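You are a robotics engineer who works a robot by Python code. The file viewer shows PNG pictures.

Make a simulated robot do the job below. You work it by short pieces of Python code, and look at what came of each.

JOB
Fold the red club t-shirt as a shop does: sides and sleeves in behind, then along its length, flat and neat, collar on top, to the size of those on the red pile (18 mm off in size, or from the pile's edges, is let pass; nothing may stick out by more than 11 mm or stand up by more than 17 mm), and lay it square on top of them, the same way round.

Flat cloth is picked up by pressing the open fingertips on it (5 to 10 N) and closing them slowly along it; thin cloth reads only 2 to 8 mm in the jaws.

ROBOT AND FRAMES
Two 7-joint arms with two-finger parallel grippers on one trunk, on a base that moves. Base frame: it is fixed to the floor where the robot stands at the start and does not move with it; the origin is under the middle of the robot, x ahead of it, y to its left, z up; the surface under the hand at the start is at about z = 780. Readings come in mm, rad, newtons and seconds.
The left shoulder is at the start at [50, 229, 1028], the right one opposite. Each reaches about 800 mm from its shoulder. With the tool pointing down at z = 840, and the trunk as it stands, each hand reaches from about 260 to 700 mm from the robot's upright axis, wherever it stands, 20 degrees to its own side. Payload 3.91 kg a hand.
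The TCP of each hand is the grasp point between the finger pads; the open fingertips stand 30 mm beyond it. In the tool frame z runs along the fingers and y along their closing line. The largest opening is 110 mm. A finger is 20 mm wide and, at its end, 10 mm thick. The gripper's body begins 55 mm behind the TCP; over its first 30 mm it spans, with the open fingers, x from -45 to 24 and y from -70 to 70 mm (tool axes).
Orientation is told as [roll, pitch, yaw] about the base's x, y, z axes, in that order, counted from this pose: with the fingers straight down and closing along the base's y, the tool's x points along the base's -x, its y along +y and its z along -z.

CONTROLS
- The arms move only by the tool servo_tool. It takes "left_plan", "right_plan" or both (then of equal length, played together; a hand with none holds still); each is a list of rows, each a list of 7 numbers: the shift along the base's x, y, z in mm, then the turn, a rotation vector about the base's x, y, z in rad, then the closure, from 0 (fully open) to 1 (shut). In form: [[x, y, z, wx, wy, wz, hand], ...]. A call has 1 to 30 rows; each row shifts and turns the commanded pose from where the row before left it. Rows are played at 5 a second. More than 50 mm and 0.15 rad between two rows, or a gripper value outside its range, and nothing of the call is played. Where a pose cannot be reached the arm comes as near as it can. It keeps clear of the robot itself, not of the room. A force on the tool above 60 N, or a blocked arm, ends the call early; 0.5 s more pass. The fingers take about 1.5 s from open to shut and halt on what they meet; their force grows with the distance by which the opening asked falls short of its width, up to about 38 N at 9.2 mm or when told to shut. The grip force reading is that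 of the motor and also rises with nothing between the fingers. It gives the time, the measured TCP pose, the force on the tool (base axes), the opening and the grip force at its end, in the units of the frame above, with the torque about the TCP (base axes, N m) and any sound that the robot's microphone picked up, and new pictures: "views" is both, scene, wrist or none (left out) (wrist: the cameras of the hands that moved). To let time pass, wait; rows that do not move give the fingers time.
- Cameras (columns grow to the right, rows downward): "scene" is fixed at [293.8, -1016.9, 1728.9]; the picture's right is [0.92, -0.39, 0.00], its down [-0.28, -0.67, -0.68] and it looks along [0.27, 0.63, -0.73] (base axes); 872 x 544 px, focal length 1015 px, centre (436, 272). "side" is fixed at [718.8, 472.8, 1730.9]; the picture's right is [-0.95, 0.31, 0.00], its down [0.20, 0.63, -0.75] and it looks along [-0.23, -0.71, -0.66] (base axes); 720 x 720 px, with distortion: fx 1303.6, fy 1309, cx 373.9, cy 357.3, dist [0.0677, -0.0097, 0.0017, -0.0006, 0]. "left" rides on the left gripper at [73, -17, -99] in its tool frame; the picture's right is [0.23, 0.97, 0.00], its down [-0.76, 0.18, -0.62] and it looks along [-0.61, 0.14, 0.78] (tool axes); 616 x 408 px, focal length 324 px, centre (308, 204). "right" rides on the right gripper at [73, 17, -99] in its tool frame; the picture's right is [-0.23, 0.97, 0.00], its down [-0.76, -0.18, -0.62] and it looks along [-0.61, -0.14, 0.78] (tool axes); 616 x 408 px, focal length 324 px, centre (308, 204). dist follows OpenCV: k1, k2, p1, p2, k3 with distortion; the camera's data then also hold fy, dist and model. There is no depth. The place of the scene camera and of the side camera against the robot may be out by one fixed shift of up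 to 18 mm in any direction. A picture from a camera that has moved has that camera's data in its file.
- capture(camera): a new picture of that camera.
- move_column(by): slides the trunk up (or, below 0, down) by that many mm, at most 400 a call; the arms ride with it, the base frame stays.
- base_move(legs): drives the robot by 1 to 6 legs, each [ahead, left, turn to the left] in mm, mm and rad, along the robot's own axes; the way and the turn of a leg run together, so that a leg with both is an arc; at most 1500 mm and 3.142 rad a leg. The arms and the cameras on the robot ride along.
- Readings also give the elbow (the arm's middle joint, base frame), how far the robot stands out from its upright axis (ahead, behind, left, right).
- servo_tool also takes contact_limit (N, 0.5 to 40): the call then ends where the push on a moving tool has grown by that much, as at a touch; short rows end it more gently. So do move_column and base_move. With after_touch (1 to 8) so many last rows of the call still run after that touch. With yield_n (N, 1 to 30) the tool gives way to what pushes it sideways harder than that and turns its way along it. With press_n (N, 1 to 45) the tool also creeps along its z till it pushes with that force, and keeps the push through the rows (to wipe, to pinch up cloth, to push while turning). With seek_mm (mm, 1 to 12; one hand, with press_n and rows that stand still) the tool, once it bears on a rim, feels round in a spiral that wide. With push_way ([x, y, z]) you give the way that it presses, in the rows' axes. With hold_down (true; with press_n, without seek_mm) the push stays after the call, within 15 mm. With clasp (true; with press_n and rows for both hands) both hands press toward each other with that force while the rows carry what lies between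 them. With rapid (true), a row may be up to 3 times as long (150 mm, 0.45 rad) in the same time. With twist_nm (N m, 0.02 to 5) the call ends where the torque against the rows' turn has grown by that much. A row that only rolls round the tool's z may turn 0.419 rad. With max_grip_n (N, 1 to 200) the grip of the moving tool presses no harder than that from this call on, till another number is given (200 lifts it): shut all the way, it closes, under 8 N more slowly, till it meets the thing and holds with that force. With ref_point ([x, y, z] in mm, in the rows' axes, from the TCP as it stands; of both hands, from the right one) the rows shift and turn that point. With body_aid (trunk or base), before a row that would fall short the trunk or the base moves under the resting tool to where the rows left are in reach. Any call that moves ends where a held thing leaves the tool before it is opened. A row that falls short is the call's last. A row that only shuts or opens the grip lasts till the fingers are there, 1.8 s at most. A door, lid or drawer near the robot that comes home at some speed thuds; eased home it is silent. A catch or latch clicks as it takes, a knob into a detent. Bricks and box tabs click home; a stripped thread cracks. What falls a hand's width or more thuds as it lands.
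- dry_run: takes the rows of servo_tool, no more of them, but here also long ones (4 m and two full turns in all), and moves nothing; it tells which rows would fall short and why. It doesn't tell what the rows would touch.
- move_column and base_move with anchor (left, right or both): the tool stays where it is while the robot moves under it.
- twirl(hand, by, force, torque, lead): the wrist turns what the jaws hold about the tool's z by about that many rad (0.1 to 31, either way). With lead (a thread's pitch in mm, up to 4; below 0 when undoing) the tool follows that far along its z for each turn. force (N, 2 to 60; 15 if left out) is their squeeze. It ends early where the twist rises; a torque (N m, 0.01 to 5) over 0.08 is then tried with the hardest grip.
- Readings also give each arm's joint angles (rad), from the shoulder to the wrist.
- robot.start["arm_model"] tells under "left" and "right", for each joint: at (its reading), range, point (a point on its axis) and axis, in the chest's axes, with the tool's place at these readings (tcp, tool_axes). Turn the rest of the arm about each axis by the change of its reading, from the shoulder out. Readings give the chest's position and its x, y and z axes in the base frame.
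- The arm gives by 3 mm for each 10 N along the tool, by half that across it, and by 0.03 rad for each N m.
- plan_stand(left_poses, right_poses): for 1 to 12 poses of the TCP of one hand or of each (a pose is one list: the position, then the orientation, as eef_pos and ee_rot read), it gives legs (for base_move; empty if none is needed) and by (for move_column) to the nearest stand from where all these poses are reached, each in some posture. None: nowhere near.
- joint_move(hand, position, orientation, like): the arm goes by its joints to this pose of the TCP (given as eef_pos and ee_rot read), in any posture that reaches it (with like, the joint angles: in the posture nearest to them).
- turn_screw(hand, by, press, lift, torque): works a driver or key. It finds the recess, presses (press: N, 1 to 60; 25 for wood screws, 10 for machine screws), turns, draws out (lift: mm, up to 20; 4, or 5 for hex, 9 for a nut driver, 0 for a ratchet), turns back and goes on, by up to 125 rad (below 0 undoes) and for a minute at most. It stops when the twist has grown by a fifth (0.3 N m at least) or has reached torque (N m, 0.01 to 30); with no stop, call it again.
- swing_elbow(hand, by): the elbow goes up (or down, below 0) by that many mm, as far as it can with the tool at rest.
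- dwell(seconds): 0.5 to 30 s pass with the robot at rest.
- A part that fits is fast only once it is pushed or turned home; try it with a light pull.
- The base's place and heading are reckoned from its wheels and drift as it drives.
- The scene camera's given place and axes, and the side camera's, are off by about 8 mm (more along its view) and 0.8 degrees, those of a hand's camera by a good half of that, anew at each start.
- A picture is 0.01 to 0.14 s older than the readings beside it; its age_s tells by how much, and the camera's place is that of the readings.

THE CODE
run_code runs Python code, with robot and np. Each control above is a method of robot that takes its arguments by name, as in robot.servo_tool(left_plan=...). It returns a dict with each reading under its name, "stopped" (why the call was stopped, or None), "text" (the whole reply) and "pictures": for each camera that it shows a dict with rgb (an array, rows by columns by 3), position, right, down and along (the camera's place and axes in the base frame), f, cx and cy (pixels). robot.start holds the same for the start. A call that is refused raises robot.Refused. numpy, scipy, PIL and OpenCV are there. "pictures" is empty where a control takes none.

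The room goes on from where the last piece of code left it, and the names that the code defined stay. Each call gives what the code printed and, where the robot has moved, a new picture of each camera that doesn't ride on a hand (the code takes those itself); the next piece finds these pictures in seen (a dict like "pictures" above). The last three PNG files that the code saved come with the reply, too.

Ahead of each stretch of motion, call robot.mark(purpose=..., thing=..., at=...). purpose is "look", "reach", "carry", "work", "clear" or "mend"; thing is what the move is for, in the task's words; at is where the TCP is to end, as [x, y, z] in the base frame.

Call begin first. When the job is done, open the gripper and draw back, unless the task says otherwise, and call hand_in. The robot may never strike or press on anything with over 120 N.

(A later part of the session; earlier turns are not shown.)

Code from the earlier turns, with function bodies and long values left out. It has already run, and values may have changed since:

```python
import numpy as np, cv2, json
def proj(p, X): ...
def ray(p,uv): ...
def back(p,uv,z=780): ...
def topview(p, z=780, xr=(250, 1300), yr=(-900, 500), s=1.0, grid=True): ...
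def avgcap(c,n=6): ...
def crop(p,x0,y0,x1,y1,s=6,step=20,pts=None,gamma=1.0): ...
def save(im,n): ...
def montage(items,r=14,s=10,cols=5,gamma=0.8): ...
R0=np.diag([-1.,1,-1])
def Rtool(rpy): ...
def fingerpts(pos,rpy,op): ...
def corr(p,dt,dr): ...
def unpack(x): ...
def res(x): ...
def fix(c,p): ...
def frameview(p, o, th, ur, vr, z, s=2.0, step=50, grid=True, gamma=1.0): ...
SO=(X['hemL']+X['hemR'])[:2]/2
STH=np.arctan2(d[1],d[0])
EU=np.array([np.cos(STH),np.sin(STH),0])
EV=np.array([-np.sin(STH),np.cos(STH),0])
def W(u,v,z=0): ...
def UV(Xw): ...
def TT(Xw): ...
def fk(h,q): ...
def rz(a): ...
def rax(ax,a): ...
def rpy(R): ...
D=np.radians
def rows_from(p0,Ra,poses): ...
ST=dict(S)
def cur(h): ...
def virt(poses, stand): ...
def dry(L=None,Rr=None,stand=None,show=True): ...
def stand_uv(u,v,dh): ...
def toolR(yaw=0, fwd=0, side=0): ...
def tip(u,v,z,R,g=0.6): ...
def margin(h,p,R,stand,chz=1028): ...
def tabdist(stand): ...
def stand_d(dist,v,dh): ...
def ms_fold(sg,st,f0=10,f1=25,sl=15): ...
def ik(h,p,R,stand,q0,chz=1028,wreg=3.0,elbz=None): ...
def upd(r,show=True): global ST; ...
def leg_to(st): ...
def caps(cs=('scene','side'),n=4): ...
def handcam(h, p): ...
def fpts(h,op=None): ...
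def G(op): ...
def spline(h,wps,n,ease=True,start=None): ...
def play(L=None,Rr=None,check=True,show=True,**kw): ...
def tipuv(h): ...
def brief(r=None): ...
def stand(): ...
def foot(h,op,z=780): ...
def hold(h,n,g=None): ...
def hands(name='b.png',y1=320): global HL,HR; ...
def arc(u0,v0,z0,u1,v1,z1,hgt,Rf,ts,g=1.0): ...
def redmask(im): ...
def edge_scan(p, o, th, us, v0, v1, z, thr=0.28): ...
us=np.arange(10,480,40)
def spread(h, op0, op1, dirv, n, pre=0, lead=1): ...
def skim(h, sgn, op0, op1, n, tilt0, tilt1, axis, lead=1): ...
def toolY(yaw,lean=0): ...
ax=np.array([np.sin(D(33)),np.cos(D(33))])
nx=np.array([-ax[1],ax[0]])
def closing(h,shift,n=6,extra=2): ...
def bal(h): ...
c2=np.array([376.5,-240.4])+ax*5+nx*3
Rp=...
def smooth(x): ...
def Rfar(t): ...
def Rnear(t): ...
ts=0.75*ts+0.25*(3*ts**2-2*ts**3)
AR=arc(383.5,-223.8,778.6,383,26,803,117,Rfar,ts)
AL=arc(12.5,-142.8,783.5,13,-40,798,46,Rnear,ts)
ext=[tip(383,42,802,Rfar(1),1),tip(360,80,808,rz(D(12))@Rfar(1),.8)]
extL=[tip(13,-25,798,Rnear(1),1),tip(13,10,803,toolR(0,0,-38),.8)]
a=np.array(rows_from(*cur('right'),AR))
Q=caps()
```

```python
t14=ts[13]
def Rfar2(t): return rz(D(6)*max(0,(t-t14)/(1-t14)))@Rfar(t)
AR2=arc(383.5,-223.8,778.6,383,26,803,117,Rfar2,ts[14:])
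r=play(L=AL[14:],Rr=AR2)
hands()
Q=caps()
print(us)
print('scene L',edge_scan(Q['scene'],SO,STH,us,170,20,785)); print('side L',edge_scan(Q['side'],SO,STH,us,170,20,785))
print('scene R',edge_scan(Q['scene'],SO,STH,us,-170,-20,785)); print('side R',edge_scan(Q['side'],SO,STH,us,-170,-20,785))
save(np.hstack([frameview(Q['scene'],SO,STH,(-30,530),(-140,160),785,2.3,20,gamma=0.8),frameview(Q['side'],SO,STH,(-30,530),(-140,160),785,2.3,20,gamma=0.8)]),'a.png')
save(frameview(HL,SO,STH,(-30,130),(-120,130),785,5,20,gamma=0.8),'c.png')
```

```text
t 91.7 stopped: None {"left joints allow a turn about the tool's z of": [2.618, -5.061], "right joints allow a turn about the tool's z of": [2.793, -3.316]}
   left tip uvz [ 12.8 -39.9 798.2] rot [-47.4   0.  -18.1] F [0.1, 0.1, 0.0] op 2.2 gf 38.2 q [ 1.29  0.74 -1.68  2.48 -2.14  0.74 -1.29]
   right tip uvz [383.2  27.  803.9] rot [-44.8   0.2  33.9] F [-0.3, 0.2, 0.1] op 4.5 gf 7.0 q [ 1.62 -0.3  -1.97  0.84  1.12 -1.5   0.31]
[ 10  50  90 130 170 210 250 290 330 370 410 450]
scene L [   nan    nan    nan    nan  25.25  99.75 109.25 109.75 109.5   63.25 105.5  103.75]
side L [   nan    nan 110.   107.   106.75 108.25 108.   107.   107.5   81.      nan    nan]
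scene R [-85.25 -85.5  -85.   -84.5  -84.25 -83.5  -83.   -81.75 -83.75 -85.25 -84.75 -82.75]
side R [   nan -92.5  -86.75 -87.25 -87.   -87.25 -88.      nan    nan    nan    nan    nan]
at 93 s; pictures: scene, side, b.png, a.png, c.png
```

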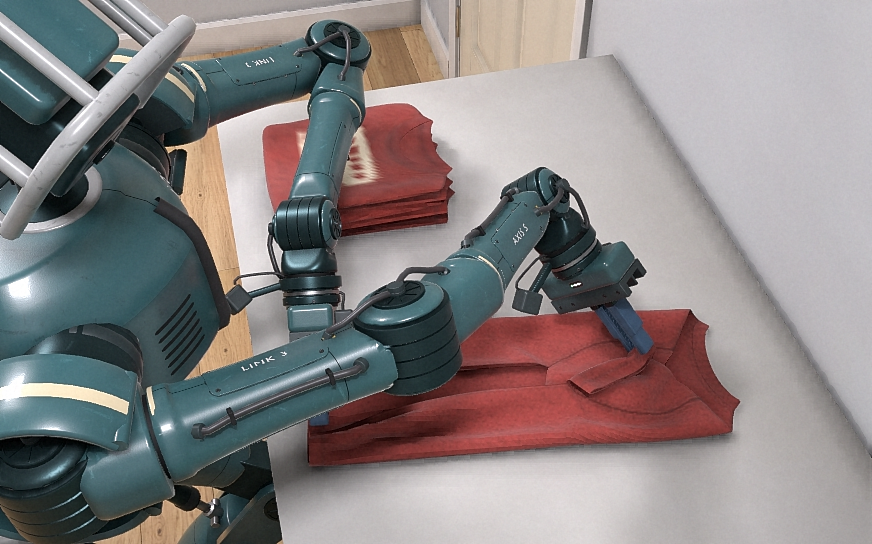

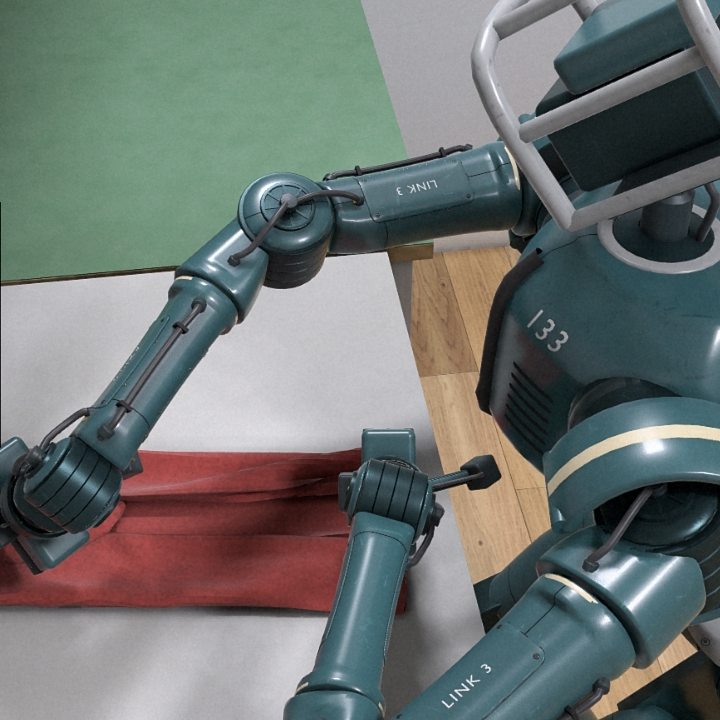

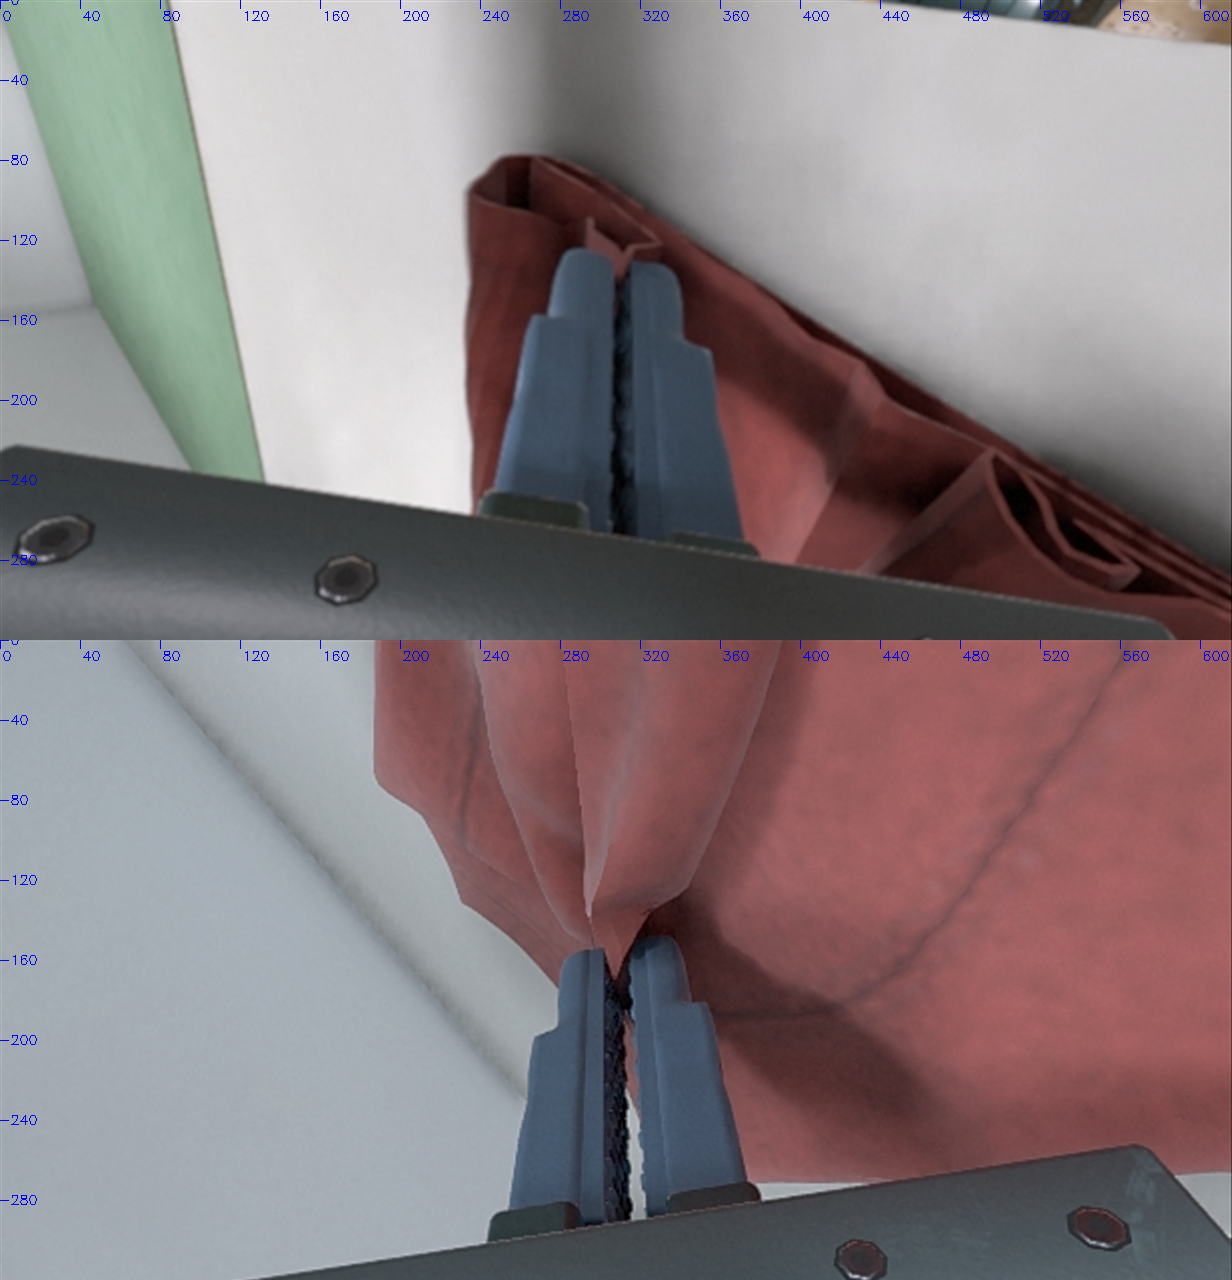

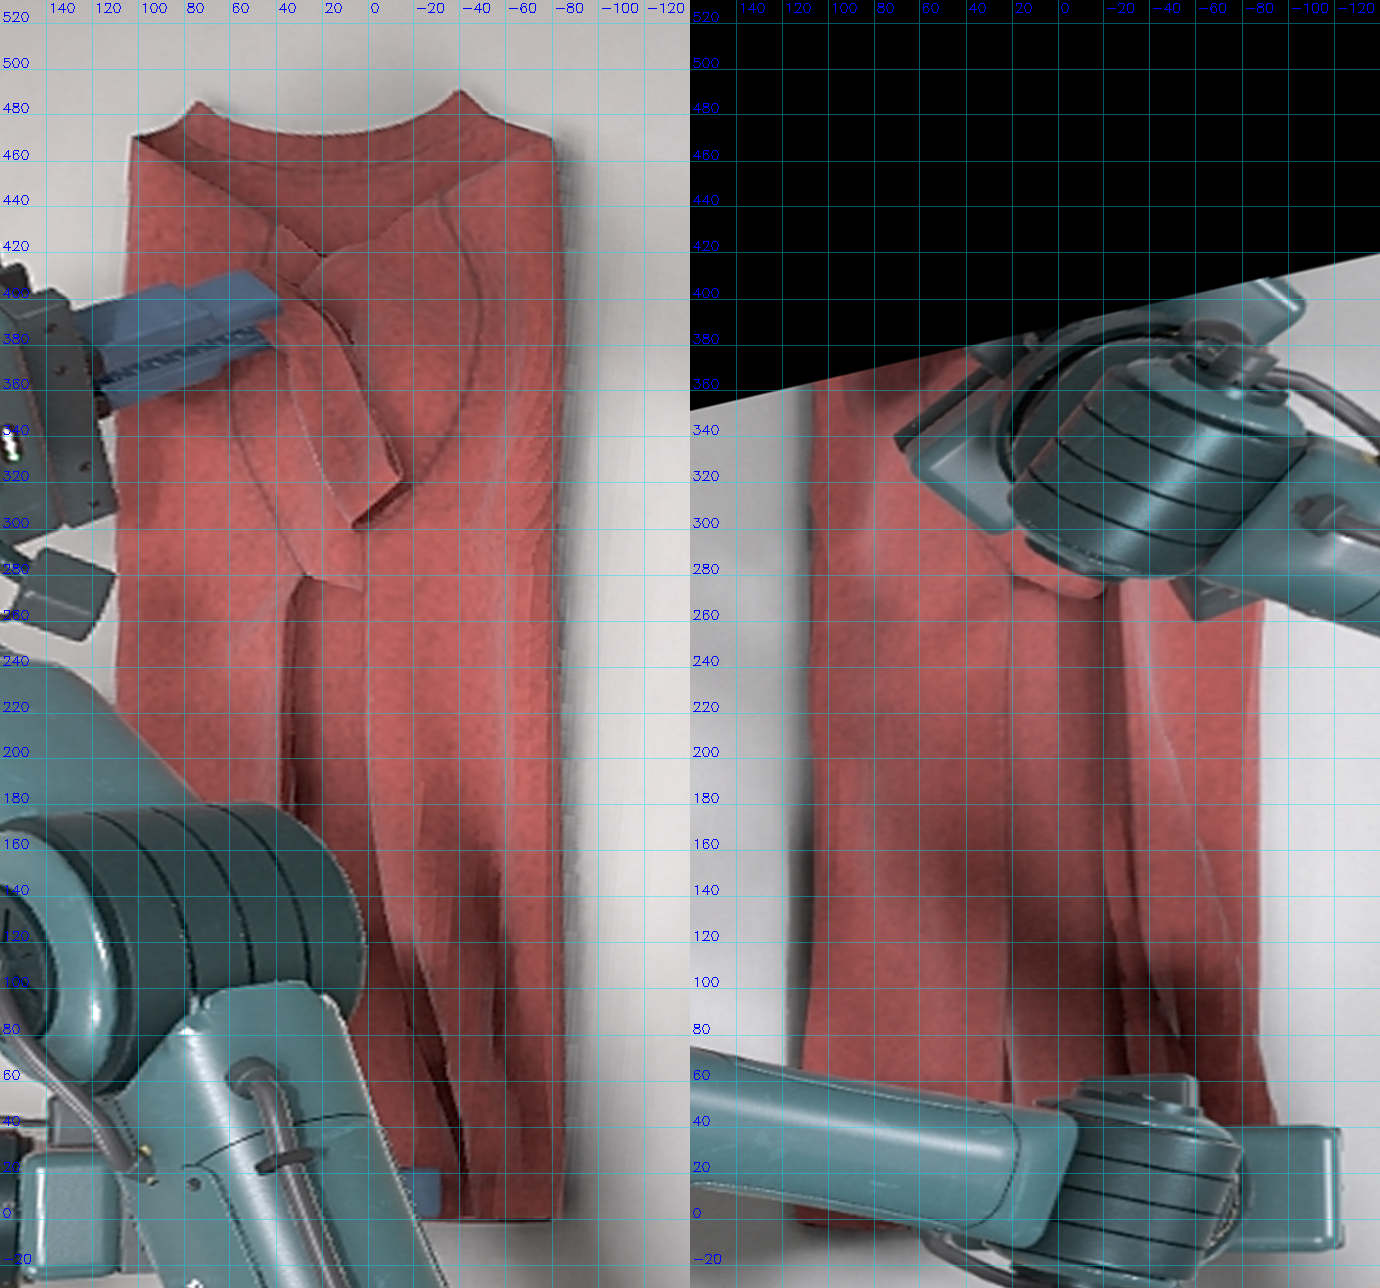

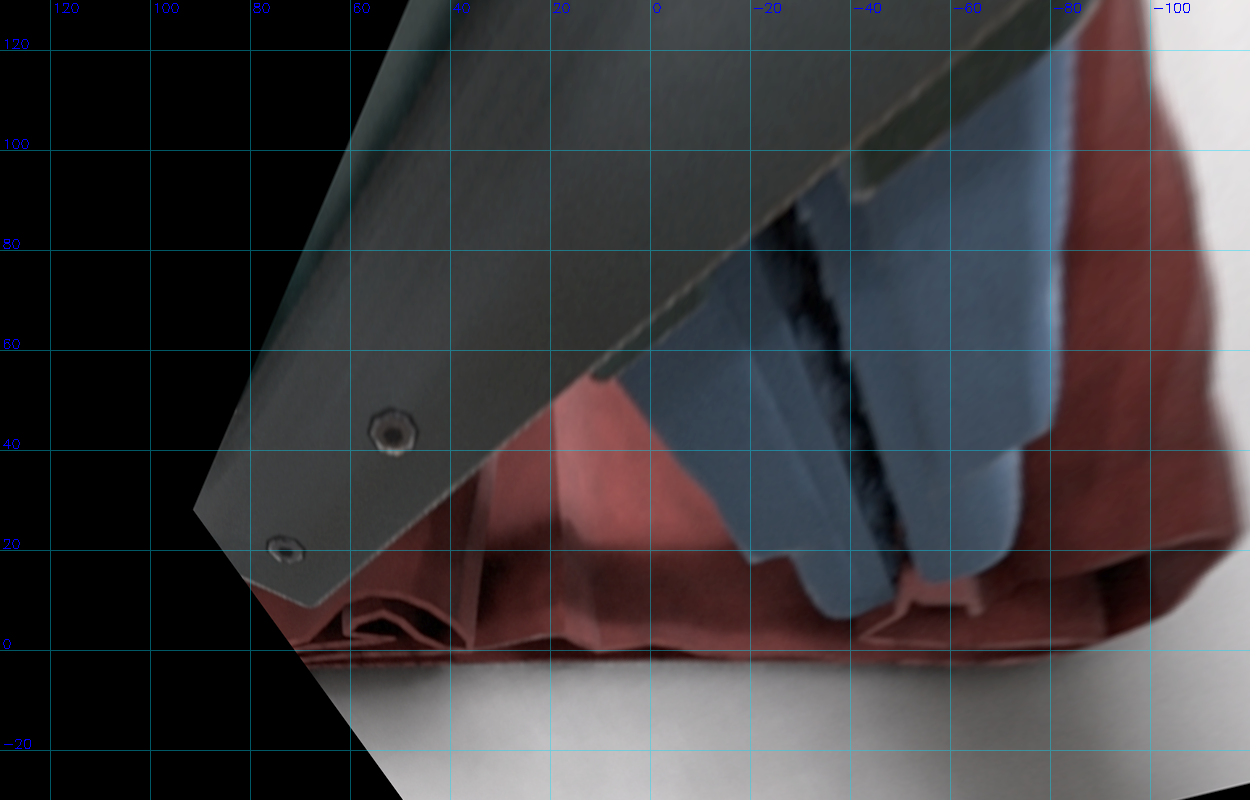

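```python
robot.mark(purpose='clear',thing='right side and sleeve of the red t-shirt',at=[float(x) for x in W(335,50,870)])
Lp=[tip(13,v,z,toolR(0,0,s),G(o)) for v,z,s,o in((-36,797,-44,0),(-32,796,-41,0),(-29,796,-39,0),(-28,798,-38,12),(-26,800,-37,18),(-22,800,-35,18),(-15,800,-32,18),(-6,801,-28,18),(3,804,-23,18),(12,812,-17,18),(20,826,-11,18),(28,845,-5,18))]
Rp=[tip(383,27,803,toolY(52,-45),1)]*3+[tip(u_,v,z,toolY(y,l),G(o)) for u_,v,z,y,l,o in((381,29,806,52,-45,14),(378,31,809,53,-45,22),(373,35,809,54,-44,22),(366,40,809,55,-42,22),(358,46,810,55,-39,22),(350,52,813,54,-35,22),(343,56,821,52,-30,22),(338,56,835,48,-25,22),(335,50,852,43,-20,22))]
r=play(L=Lp,Rr=Rp)
hands()
Q=caps()
print('scene R',edge_scan(Q['scene'],SO,STH,us,-170,-20,785)); print('side R',edge_scan(Q['side'],SO,STH,us,-170,-20,785))
save(crop(Q['scene'],290,290,760,480,3.3,20,gamma=0.8),'c.png')
save(np.hstack([frameview(Q['scene'],SO,STH,(-30,530),(-140,160),785,2.3,20,gamma=0.8),frameview(Q['side'],SO,STH,(-30,530),(-140,160),785,2.3,20,gamma=0.8)]),'a.png')
```

```text
t 95.9 stopped: None {"left joints allow a turn about the tool's z of": [1.745, -5.585], "right joints allow a turn about the tool's z of": [2.793, -3.142]}
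   left tip uvz [ 13.7  27.4 845.6] rot [ -4.7   0.2 -18.1] F [0.1, 0.3, -0.7] op 18.2 gf 0.1 q [ 1.77  0.42 -1.58  2.36 -1.42  1.42 -1.2 ]
   right tip uvz [334.7  50.2 852.2] rot [-20.    0.2  24.6] F [-0.3, 0.4, 0.0] op 22.1 gf 0.0 q [ 1.7  -0.24 -1.7   0.79  1.43 -1.65  0.26]
scene R [-85.5  -85.25 -85.   -84.75 -84.25 -83.5  -83.   -82.   -83.75 -85.75 -85.   -83.  ]
side R [   nan -87.5     nan    nan -87.5  -87.5  -88.25 -91.   -90.5     nan    nan    nan]
at 96 s; pictures: scene, side, b.png, c.png, a.png
```

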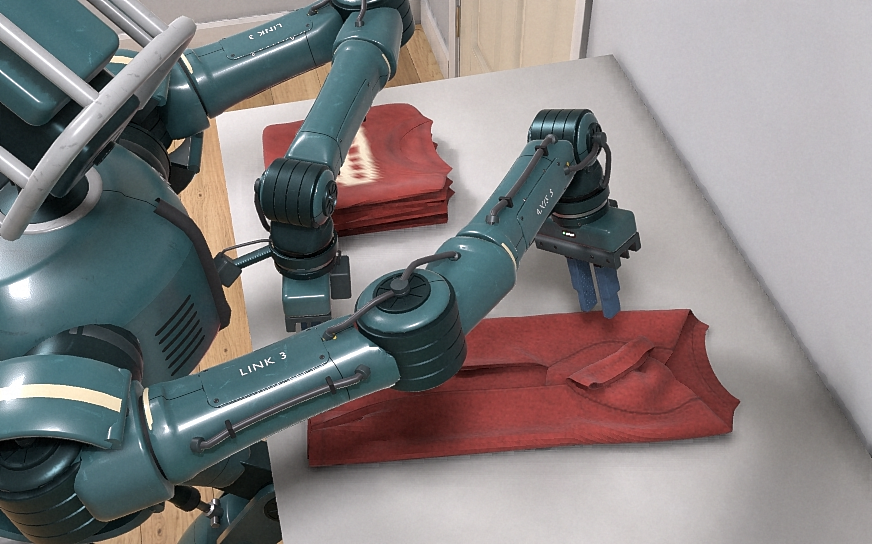

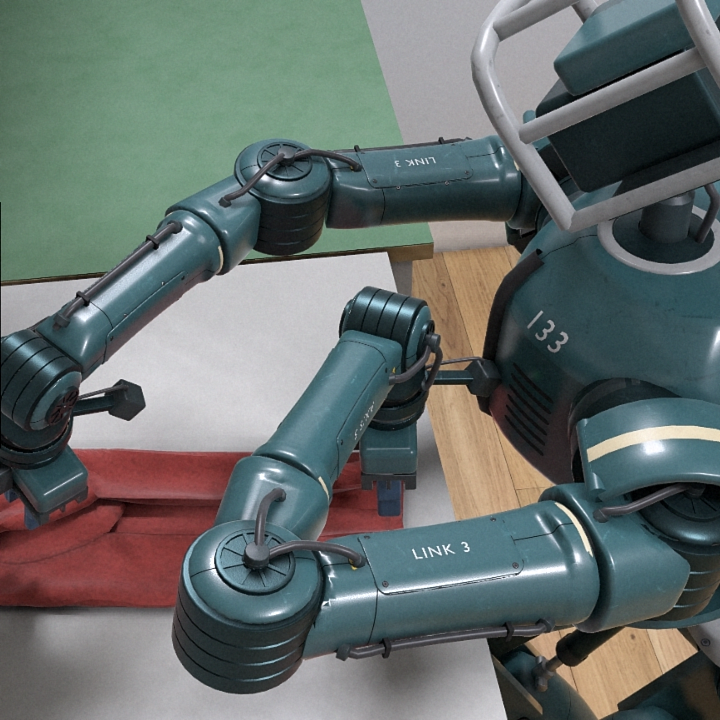

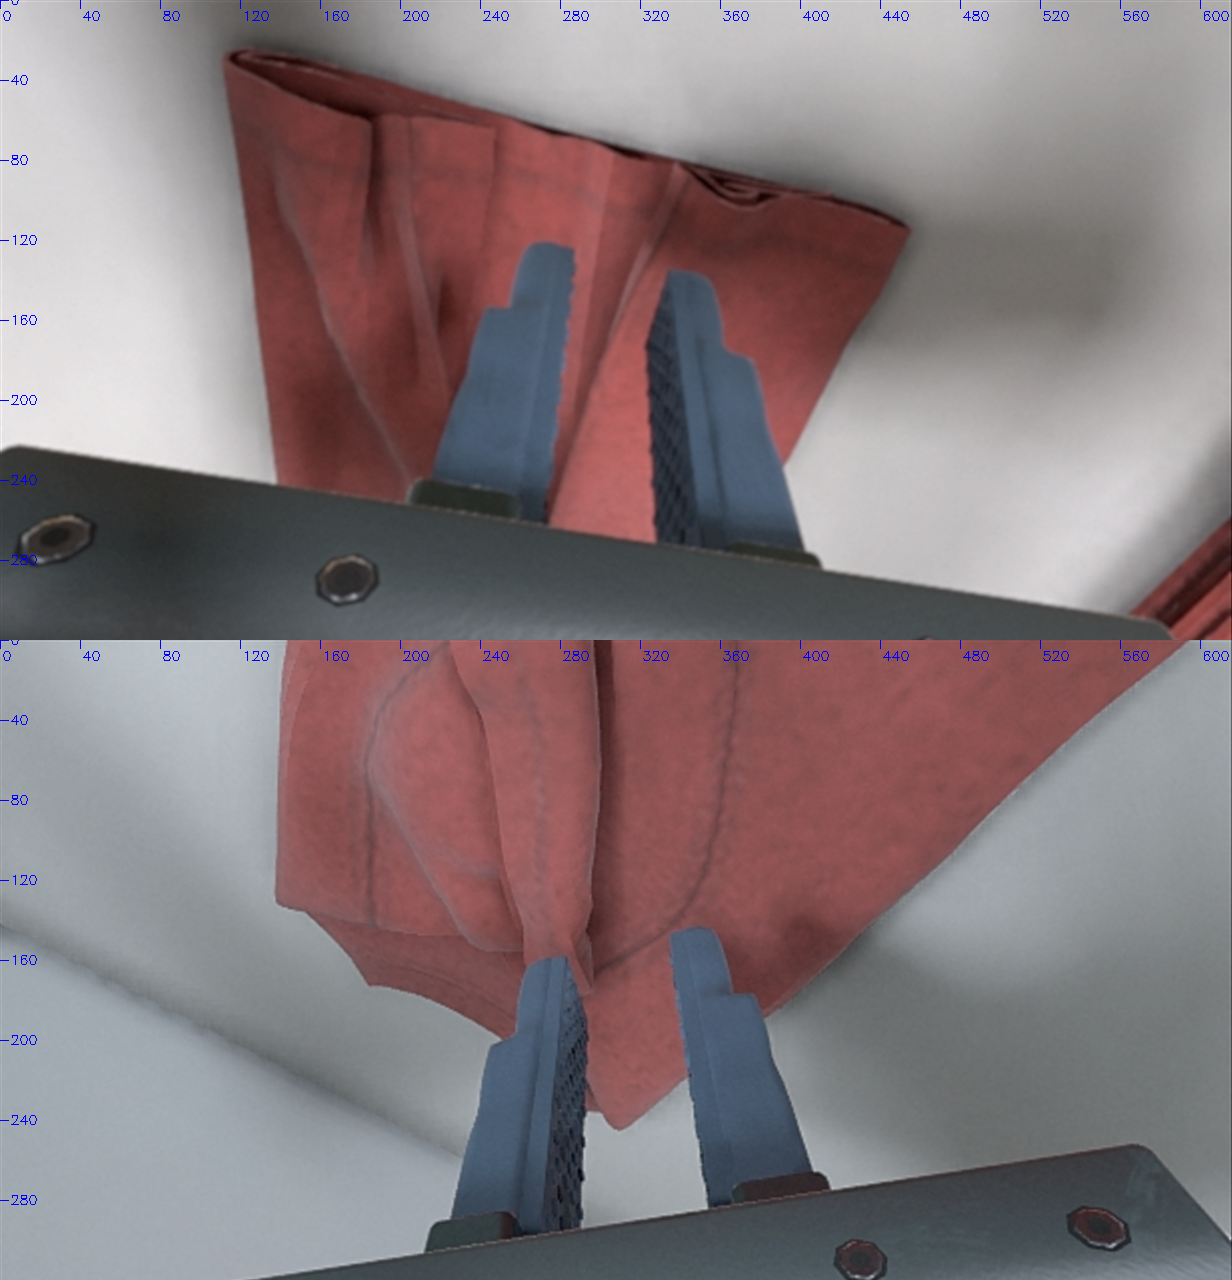

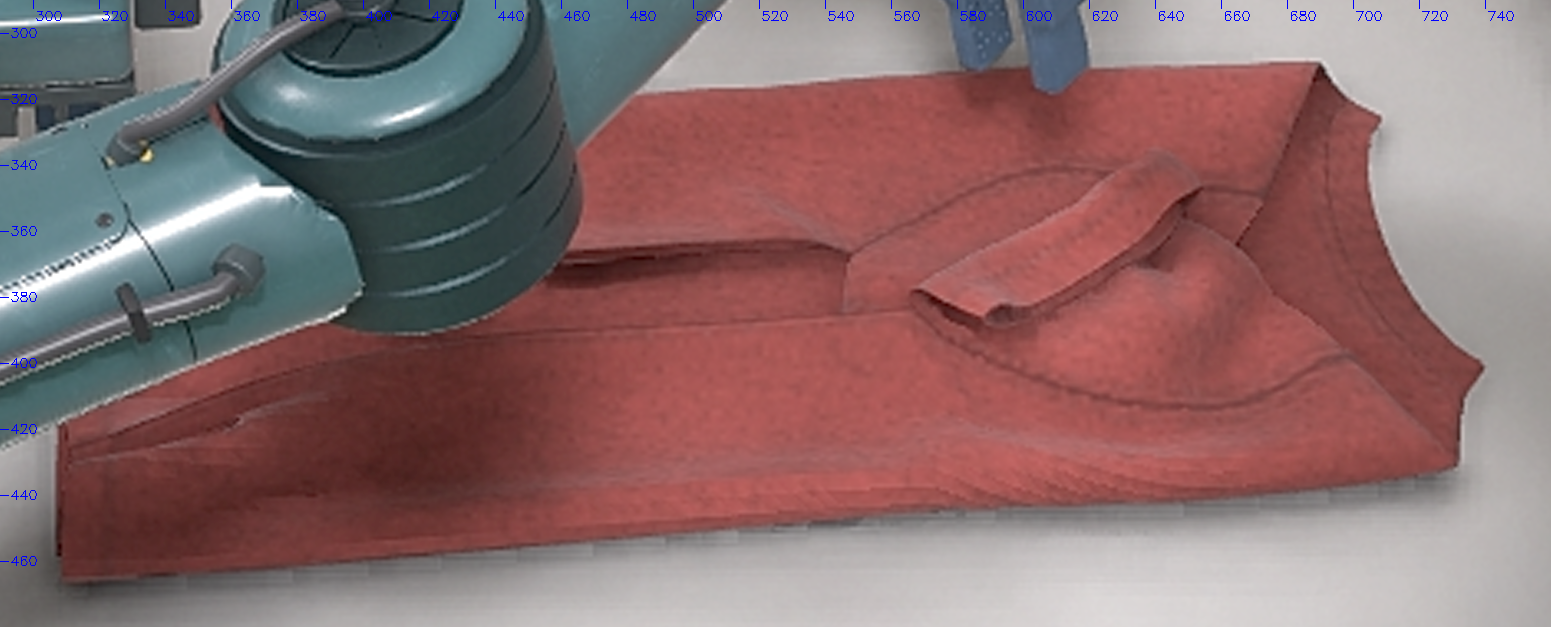

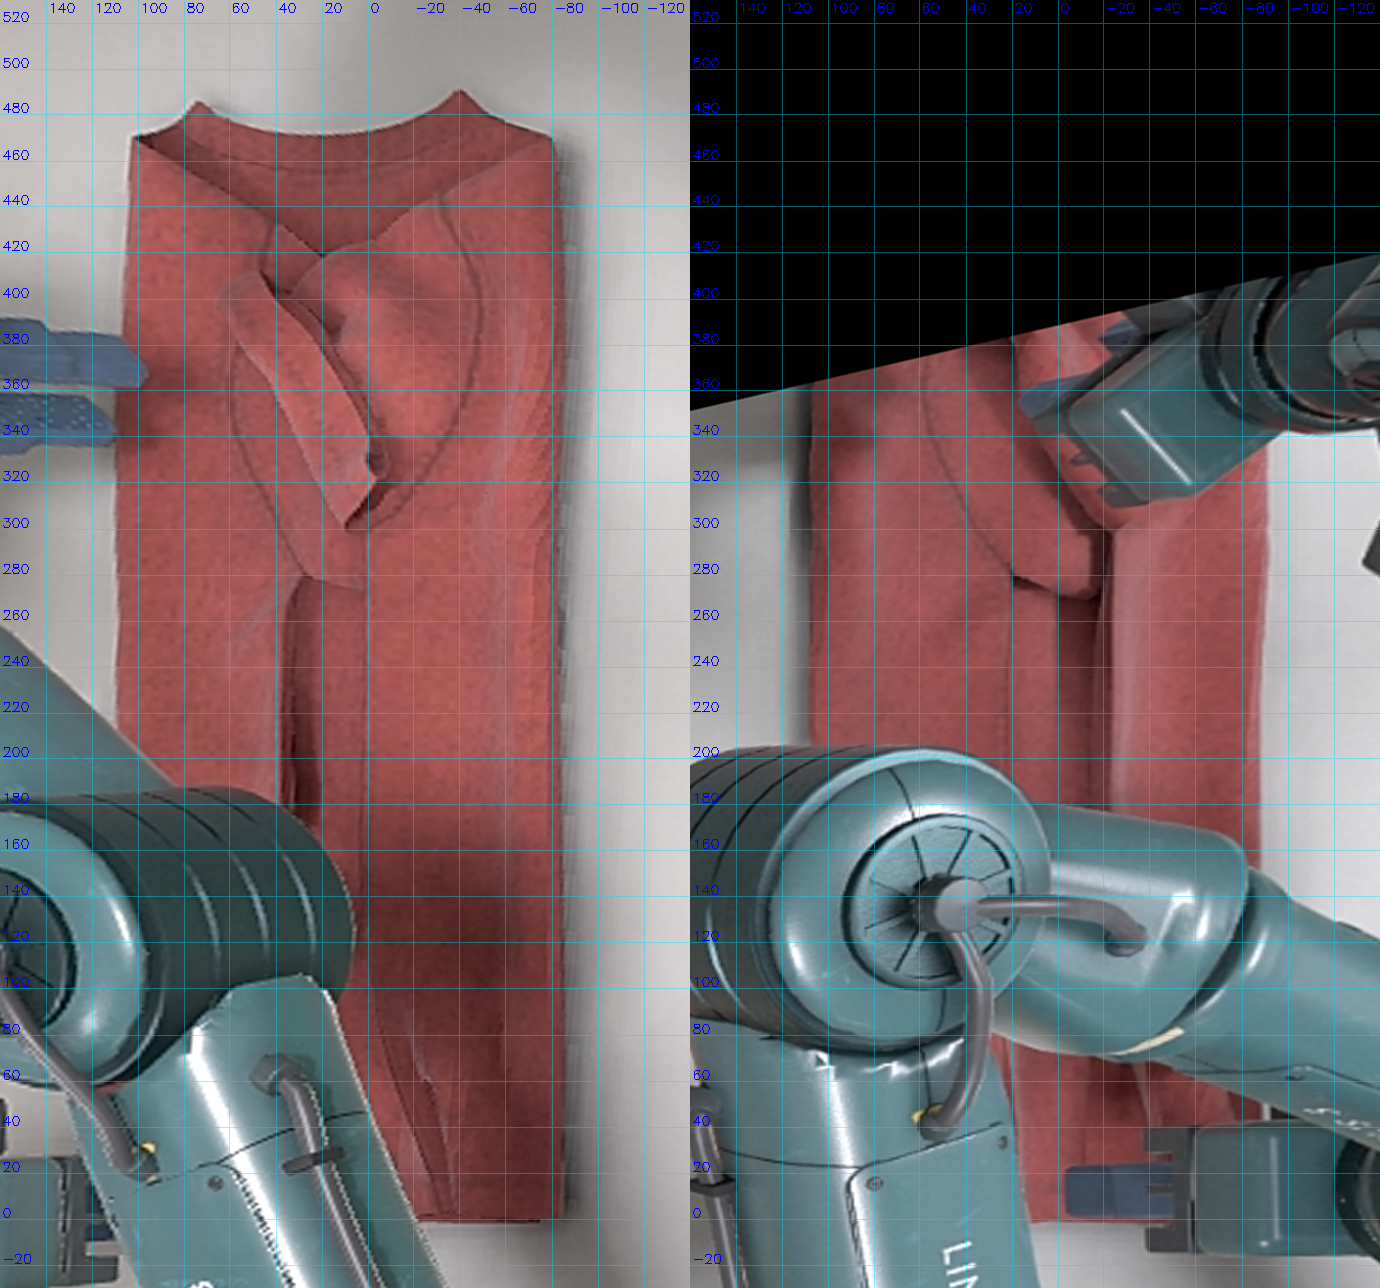

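```python
def toolYF(yaw,fwd=0,lean=0): return rz(STH+D(yaw))@rax([1,0,0],D(lean))@rax([0,1,0],-D(fwd))@R0
robot.mark(purpose='work',thing='right cuff of the red t-shirt',at=[float(x) for x in W(318,60,822)])
Rs=toolYF(31,14)
r=play(Rr=spline('right',[tip(358,5,845,toolYF(36,9,-8),G(6)),tip(376,-32,822,Rs,1),tip(376,-33,795,Rs,1)],11))
r=play(Rr=hold('right',6),press_n=3,check=False)
hands()
```

```text
t 98.6 stopped: None {"right joints allow a turn about the tool's z of": [2.618, -3.316]}
   left tip uvz [ 13.6  27.6 844.7] rot [ -4.8   0.2 -18.1] F [0.4, 0.3, -0.6] op 18.2 gf 0.0 q [ 1.77  0.42 -1.58  2.36 -1.42  1.42 -1.2 ]
   right tip uvz [375.9 -33.7 794.2] rot [  0.  -14.2  12.6] F [-0.2, 0.0, 0.2] op 0.0 gf 29.1 q [ 1.56  0.21 -1.61  1.09  1.49 -1.29  0.35]
t 100.1 stopped: None {'left_mean force': [0.27, 0.25, -0.53], 'right_mean force': [-0.33, 0.11, 0.41], "right joints allow a turn about the tool's z of": [2.618, -3.316]}
   left tip uvz [ 13.6  27.6 844.7] rot [ -4.8   0.2 -18.1] F [0.3, 0.4, -0.5] op 18.2 gf 0.1 q [ 1.77  0.42 -1.58  2.36 -1.42  1.42 -1.2 ]
   right tip uvz [376.9 -32.3 788. ] rot [  0.  -14.2  12.6] F [-0.4, 0.0, 1.1] op 0.0 gf 29.6 q [ 1.54  0.2  -1.61  1.08  1.48 -1.28  0.35]
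at 100 s; pictures: scene, side, b.png
```

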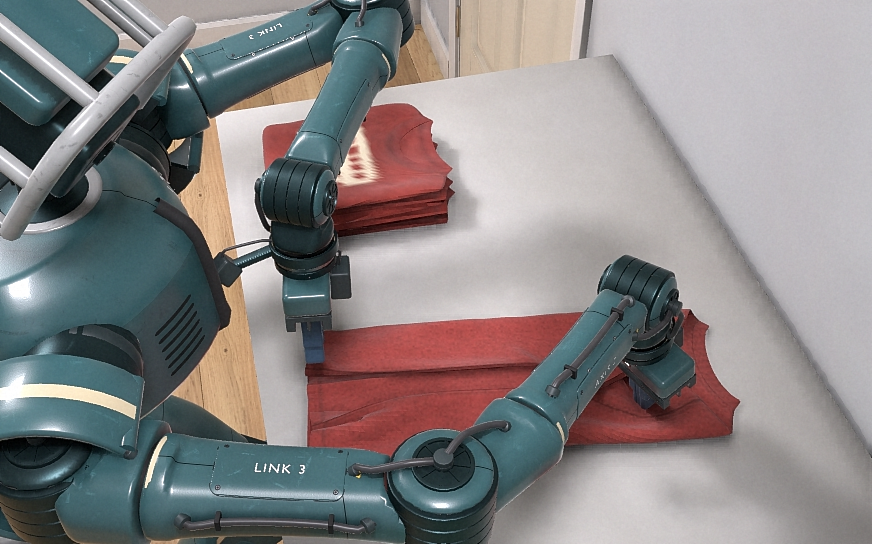

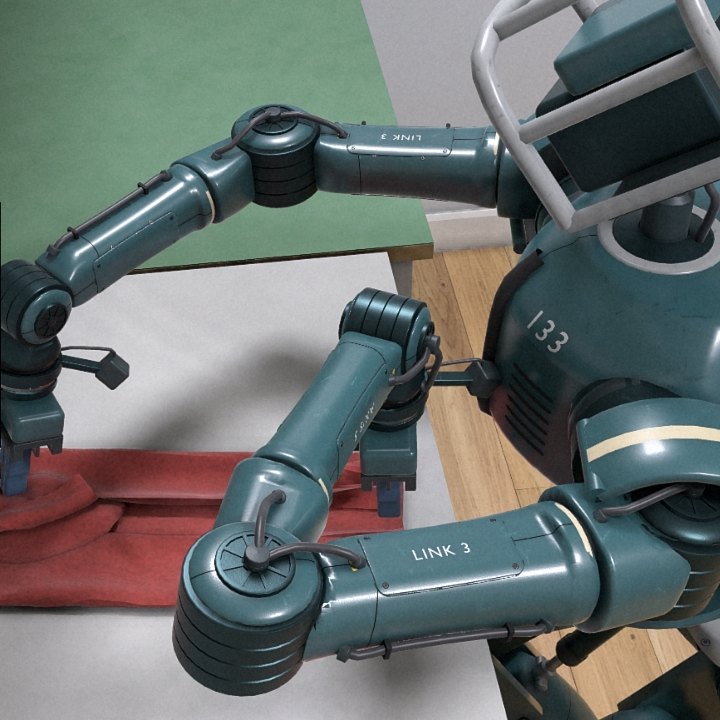

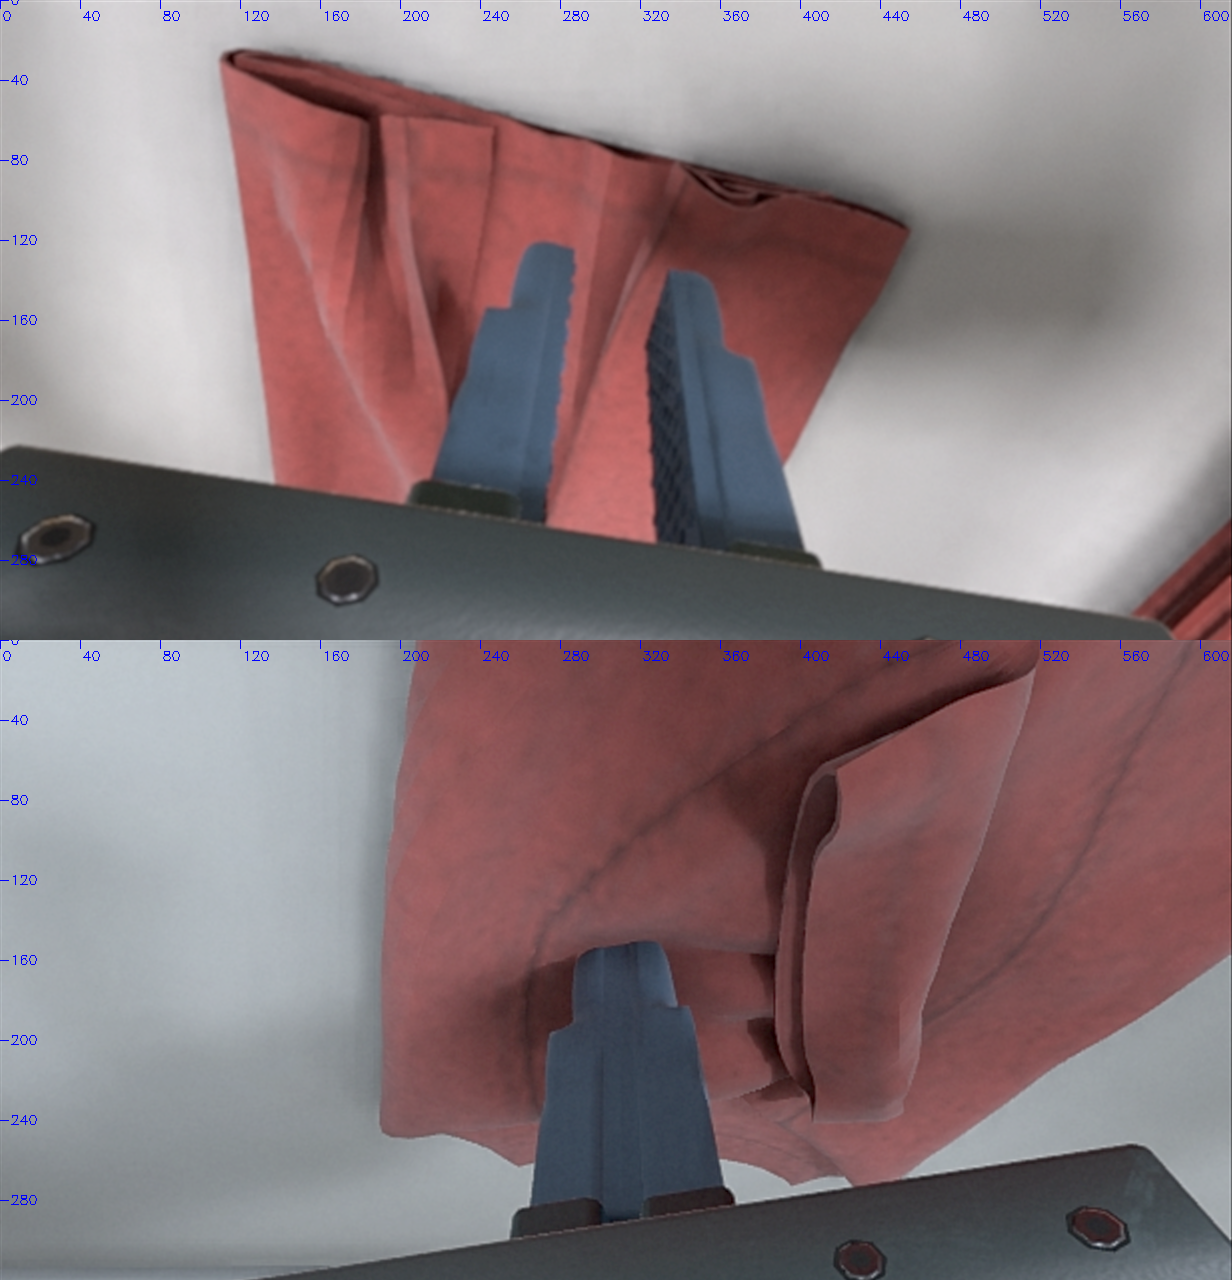

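```python
dv=np.array([-0.515,0.857]); s0=np.array([376.9,-32.3])
sk=[tip(*(s0+dv*d),z,Rs,1) for d,z in((0,792),(3,795),(10,795),(19,795),(28,795),(37,794.5),(46,794.5),(55,794),(64,794),(73,794),(82,794),(91,794),(99,795),(106,797))]
print(robot.dry_run(right_plan=rows_from(*cur('right'),sk))['text'])
r=play(Rr=sk[:9])
hands()
Q=caps()
print('scene R',edge_scan(Q['scene'],SO,STH,us,-170,-20,785)); print('side R',edge_scan(Q['side'],SO,STH,us,-170,-20,785))
```

```text
every row is in reach
t 102.5 stopped: None {"right joints allow a turn about the tool's z of": [2.443, -3.491]}
   left tip uvz [ 13.6  27.6 844.7] rot [ -4.8   0.2 -18.1] F [0.3, 0.1, -0.5] op 18.2 gf 0.1 q [ 1.77  0.42 -1.58  2.36 -1.42  1.42 -1.2 ]
   right tip uvz [343.8  22.1 794.3] rot [ -0.1 -14.1  13. ] F [-0.1, -0.3, 0.5] op 0.0 gf 29.5 q [ 1.55  0.12 -1.6   1.15  1.45 -1.31  0.5 ]
scene R [-33.75 -35.5  -46.5     nan    nan    nan -73.75 -67.25 -62.75 -59.25 -51.75 -46.75]
side R [   nan -87.25    nan    nan -87.   -86.75 -84.25 -80.25 -40.5     nan    nan    nan]
at 103 s; pictures: scene, side, b.png
```

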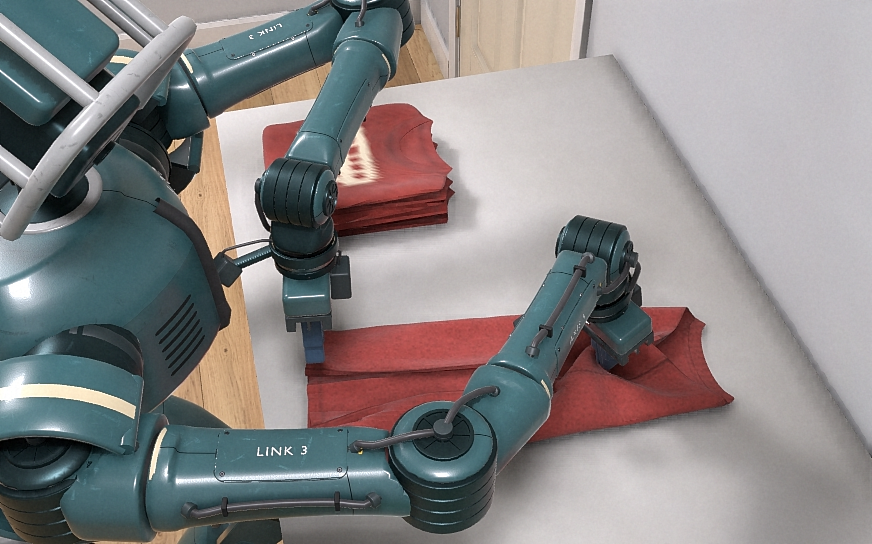

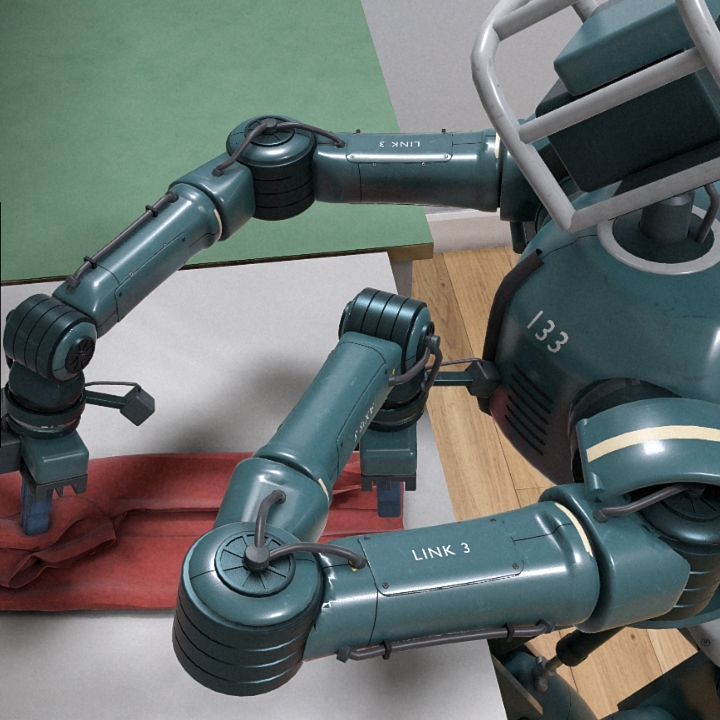

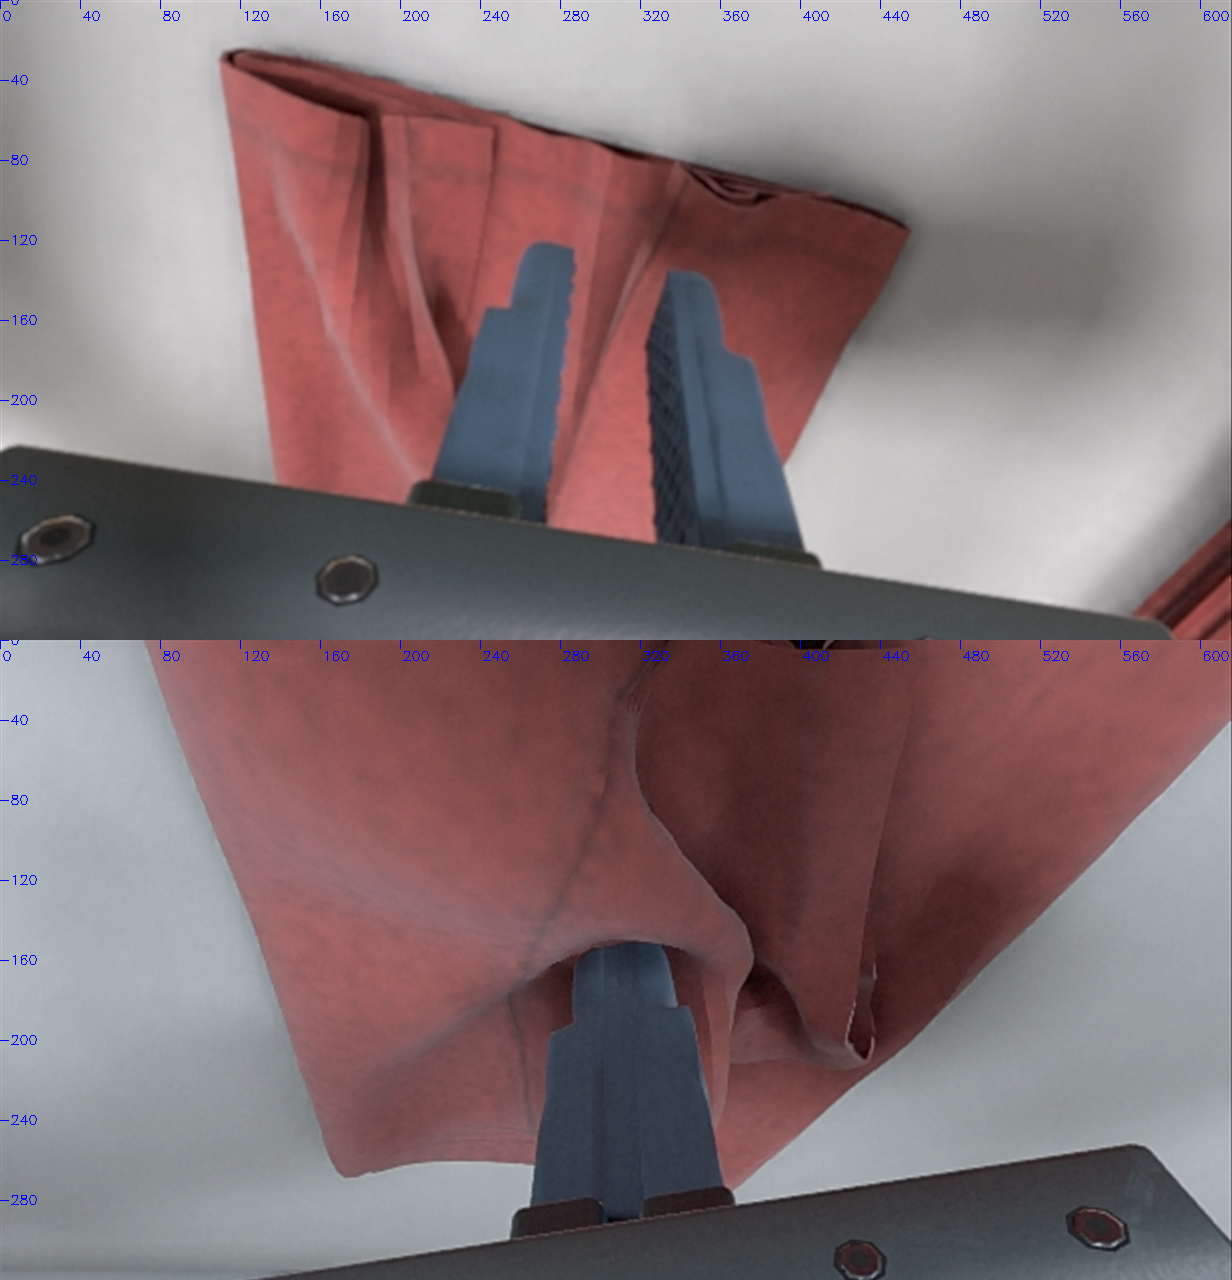

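```python
Q=caps(n=8)
save(crop(Q['scene'],500,280,760,460,6,20,gamma=0.75),'c.png')
save(crop(Q['side'],0,420,260,630,5,20,gamma=0.75),'a.png')
```

```text
at 103 s; pictures: c.png, a.png
```

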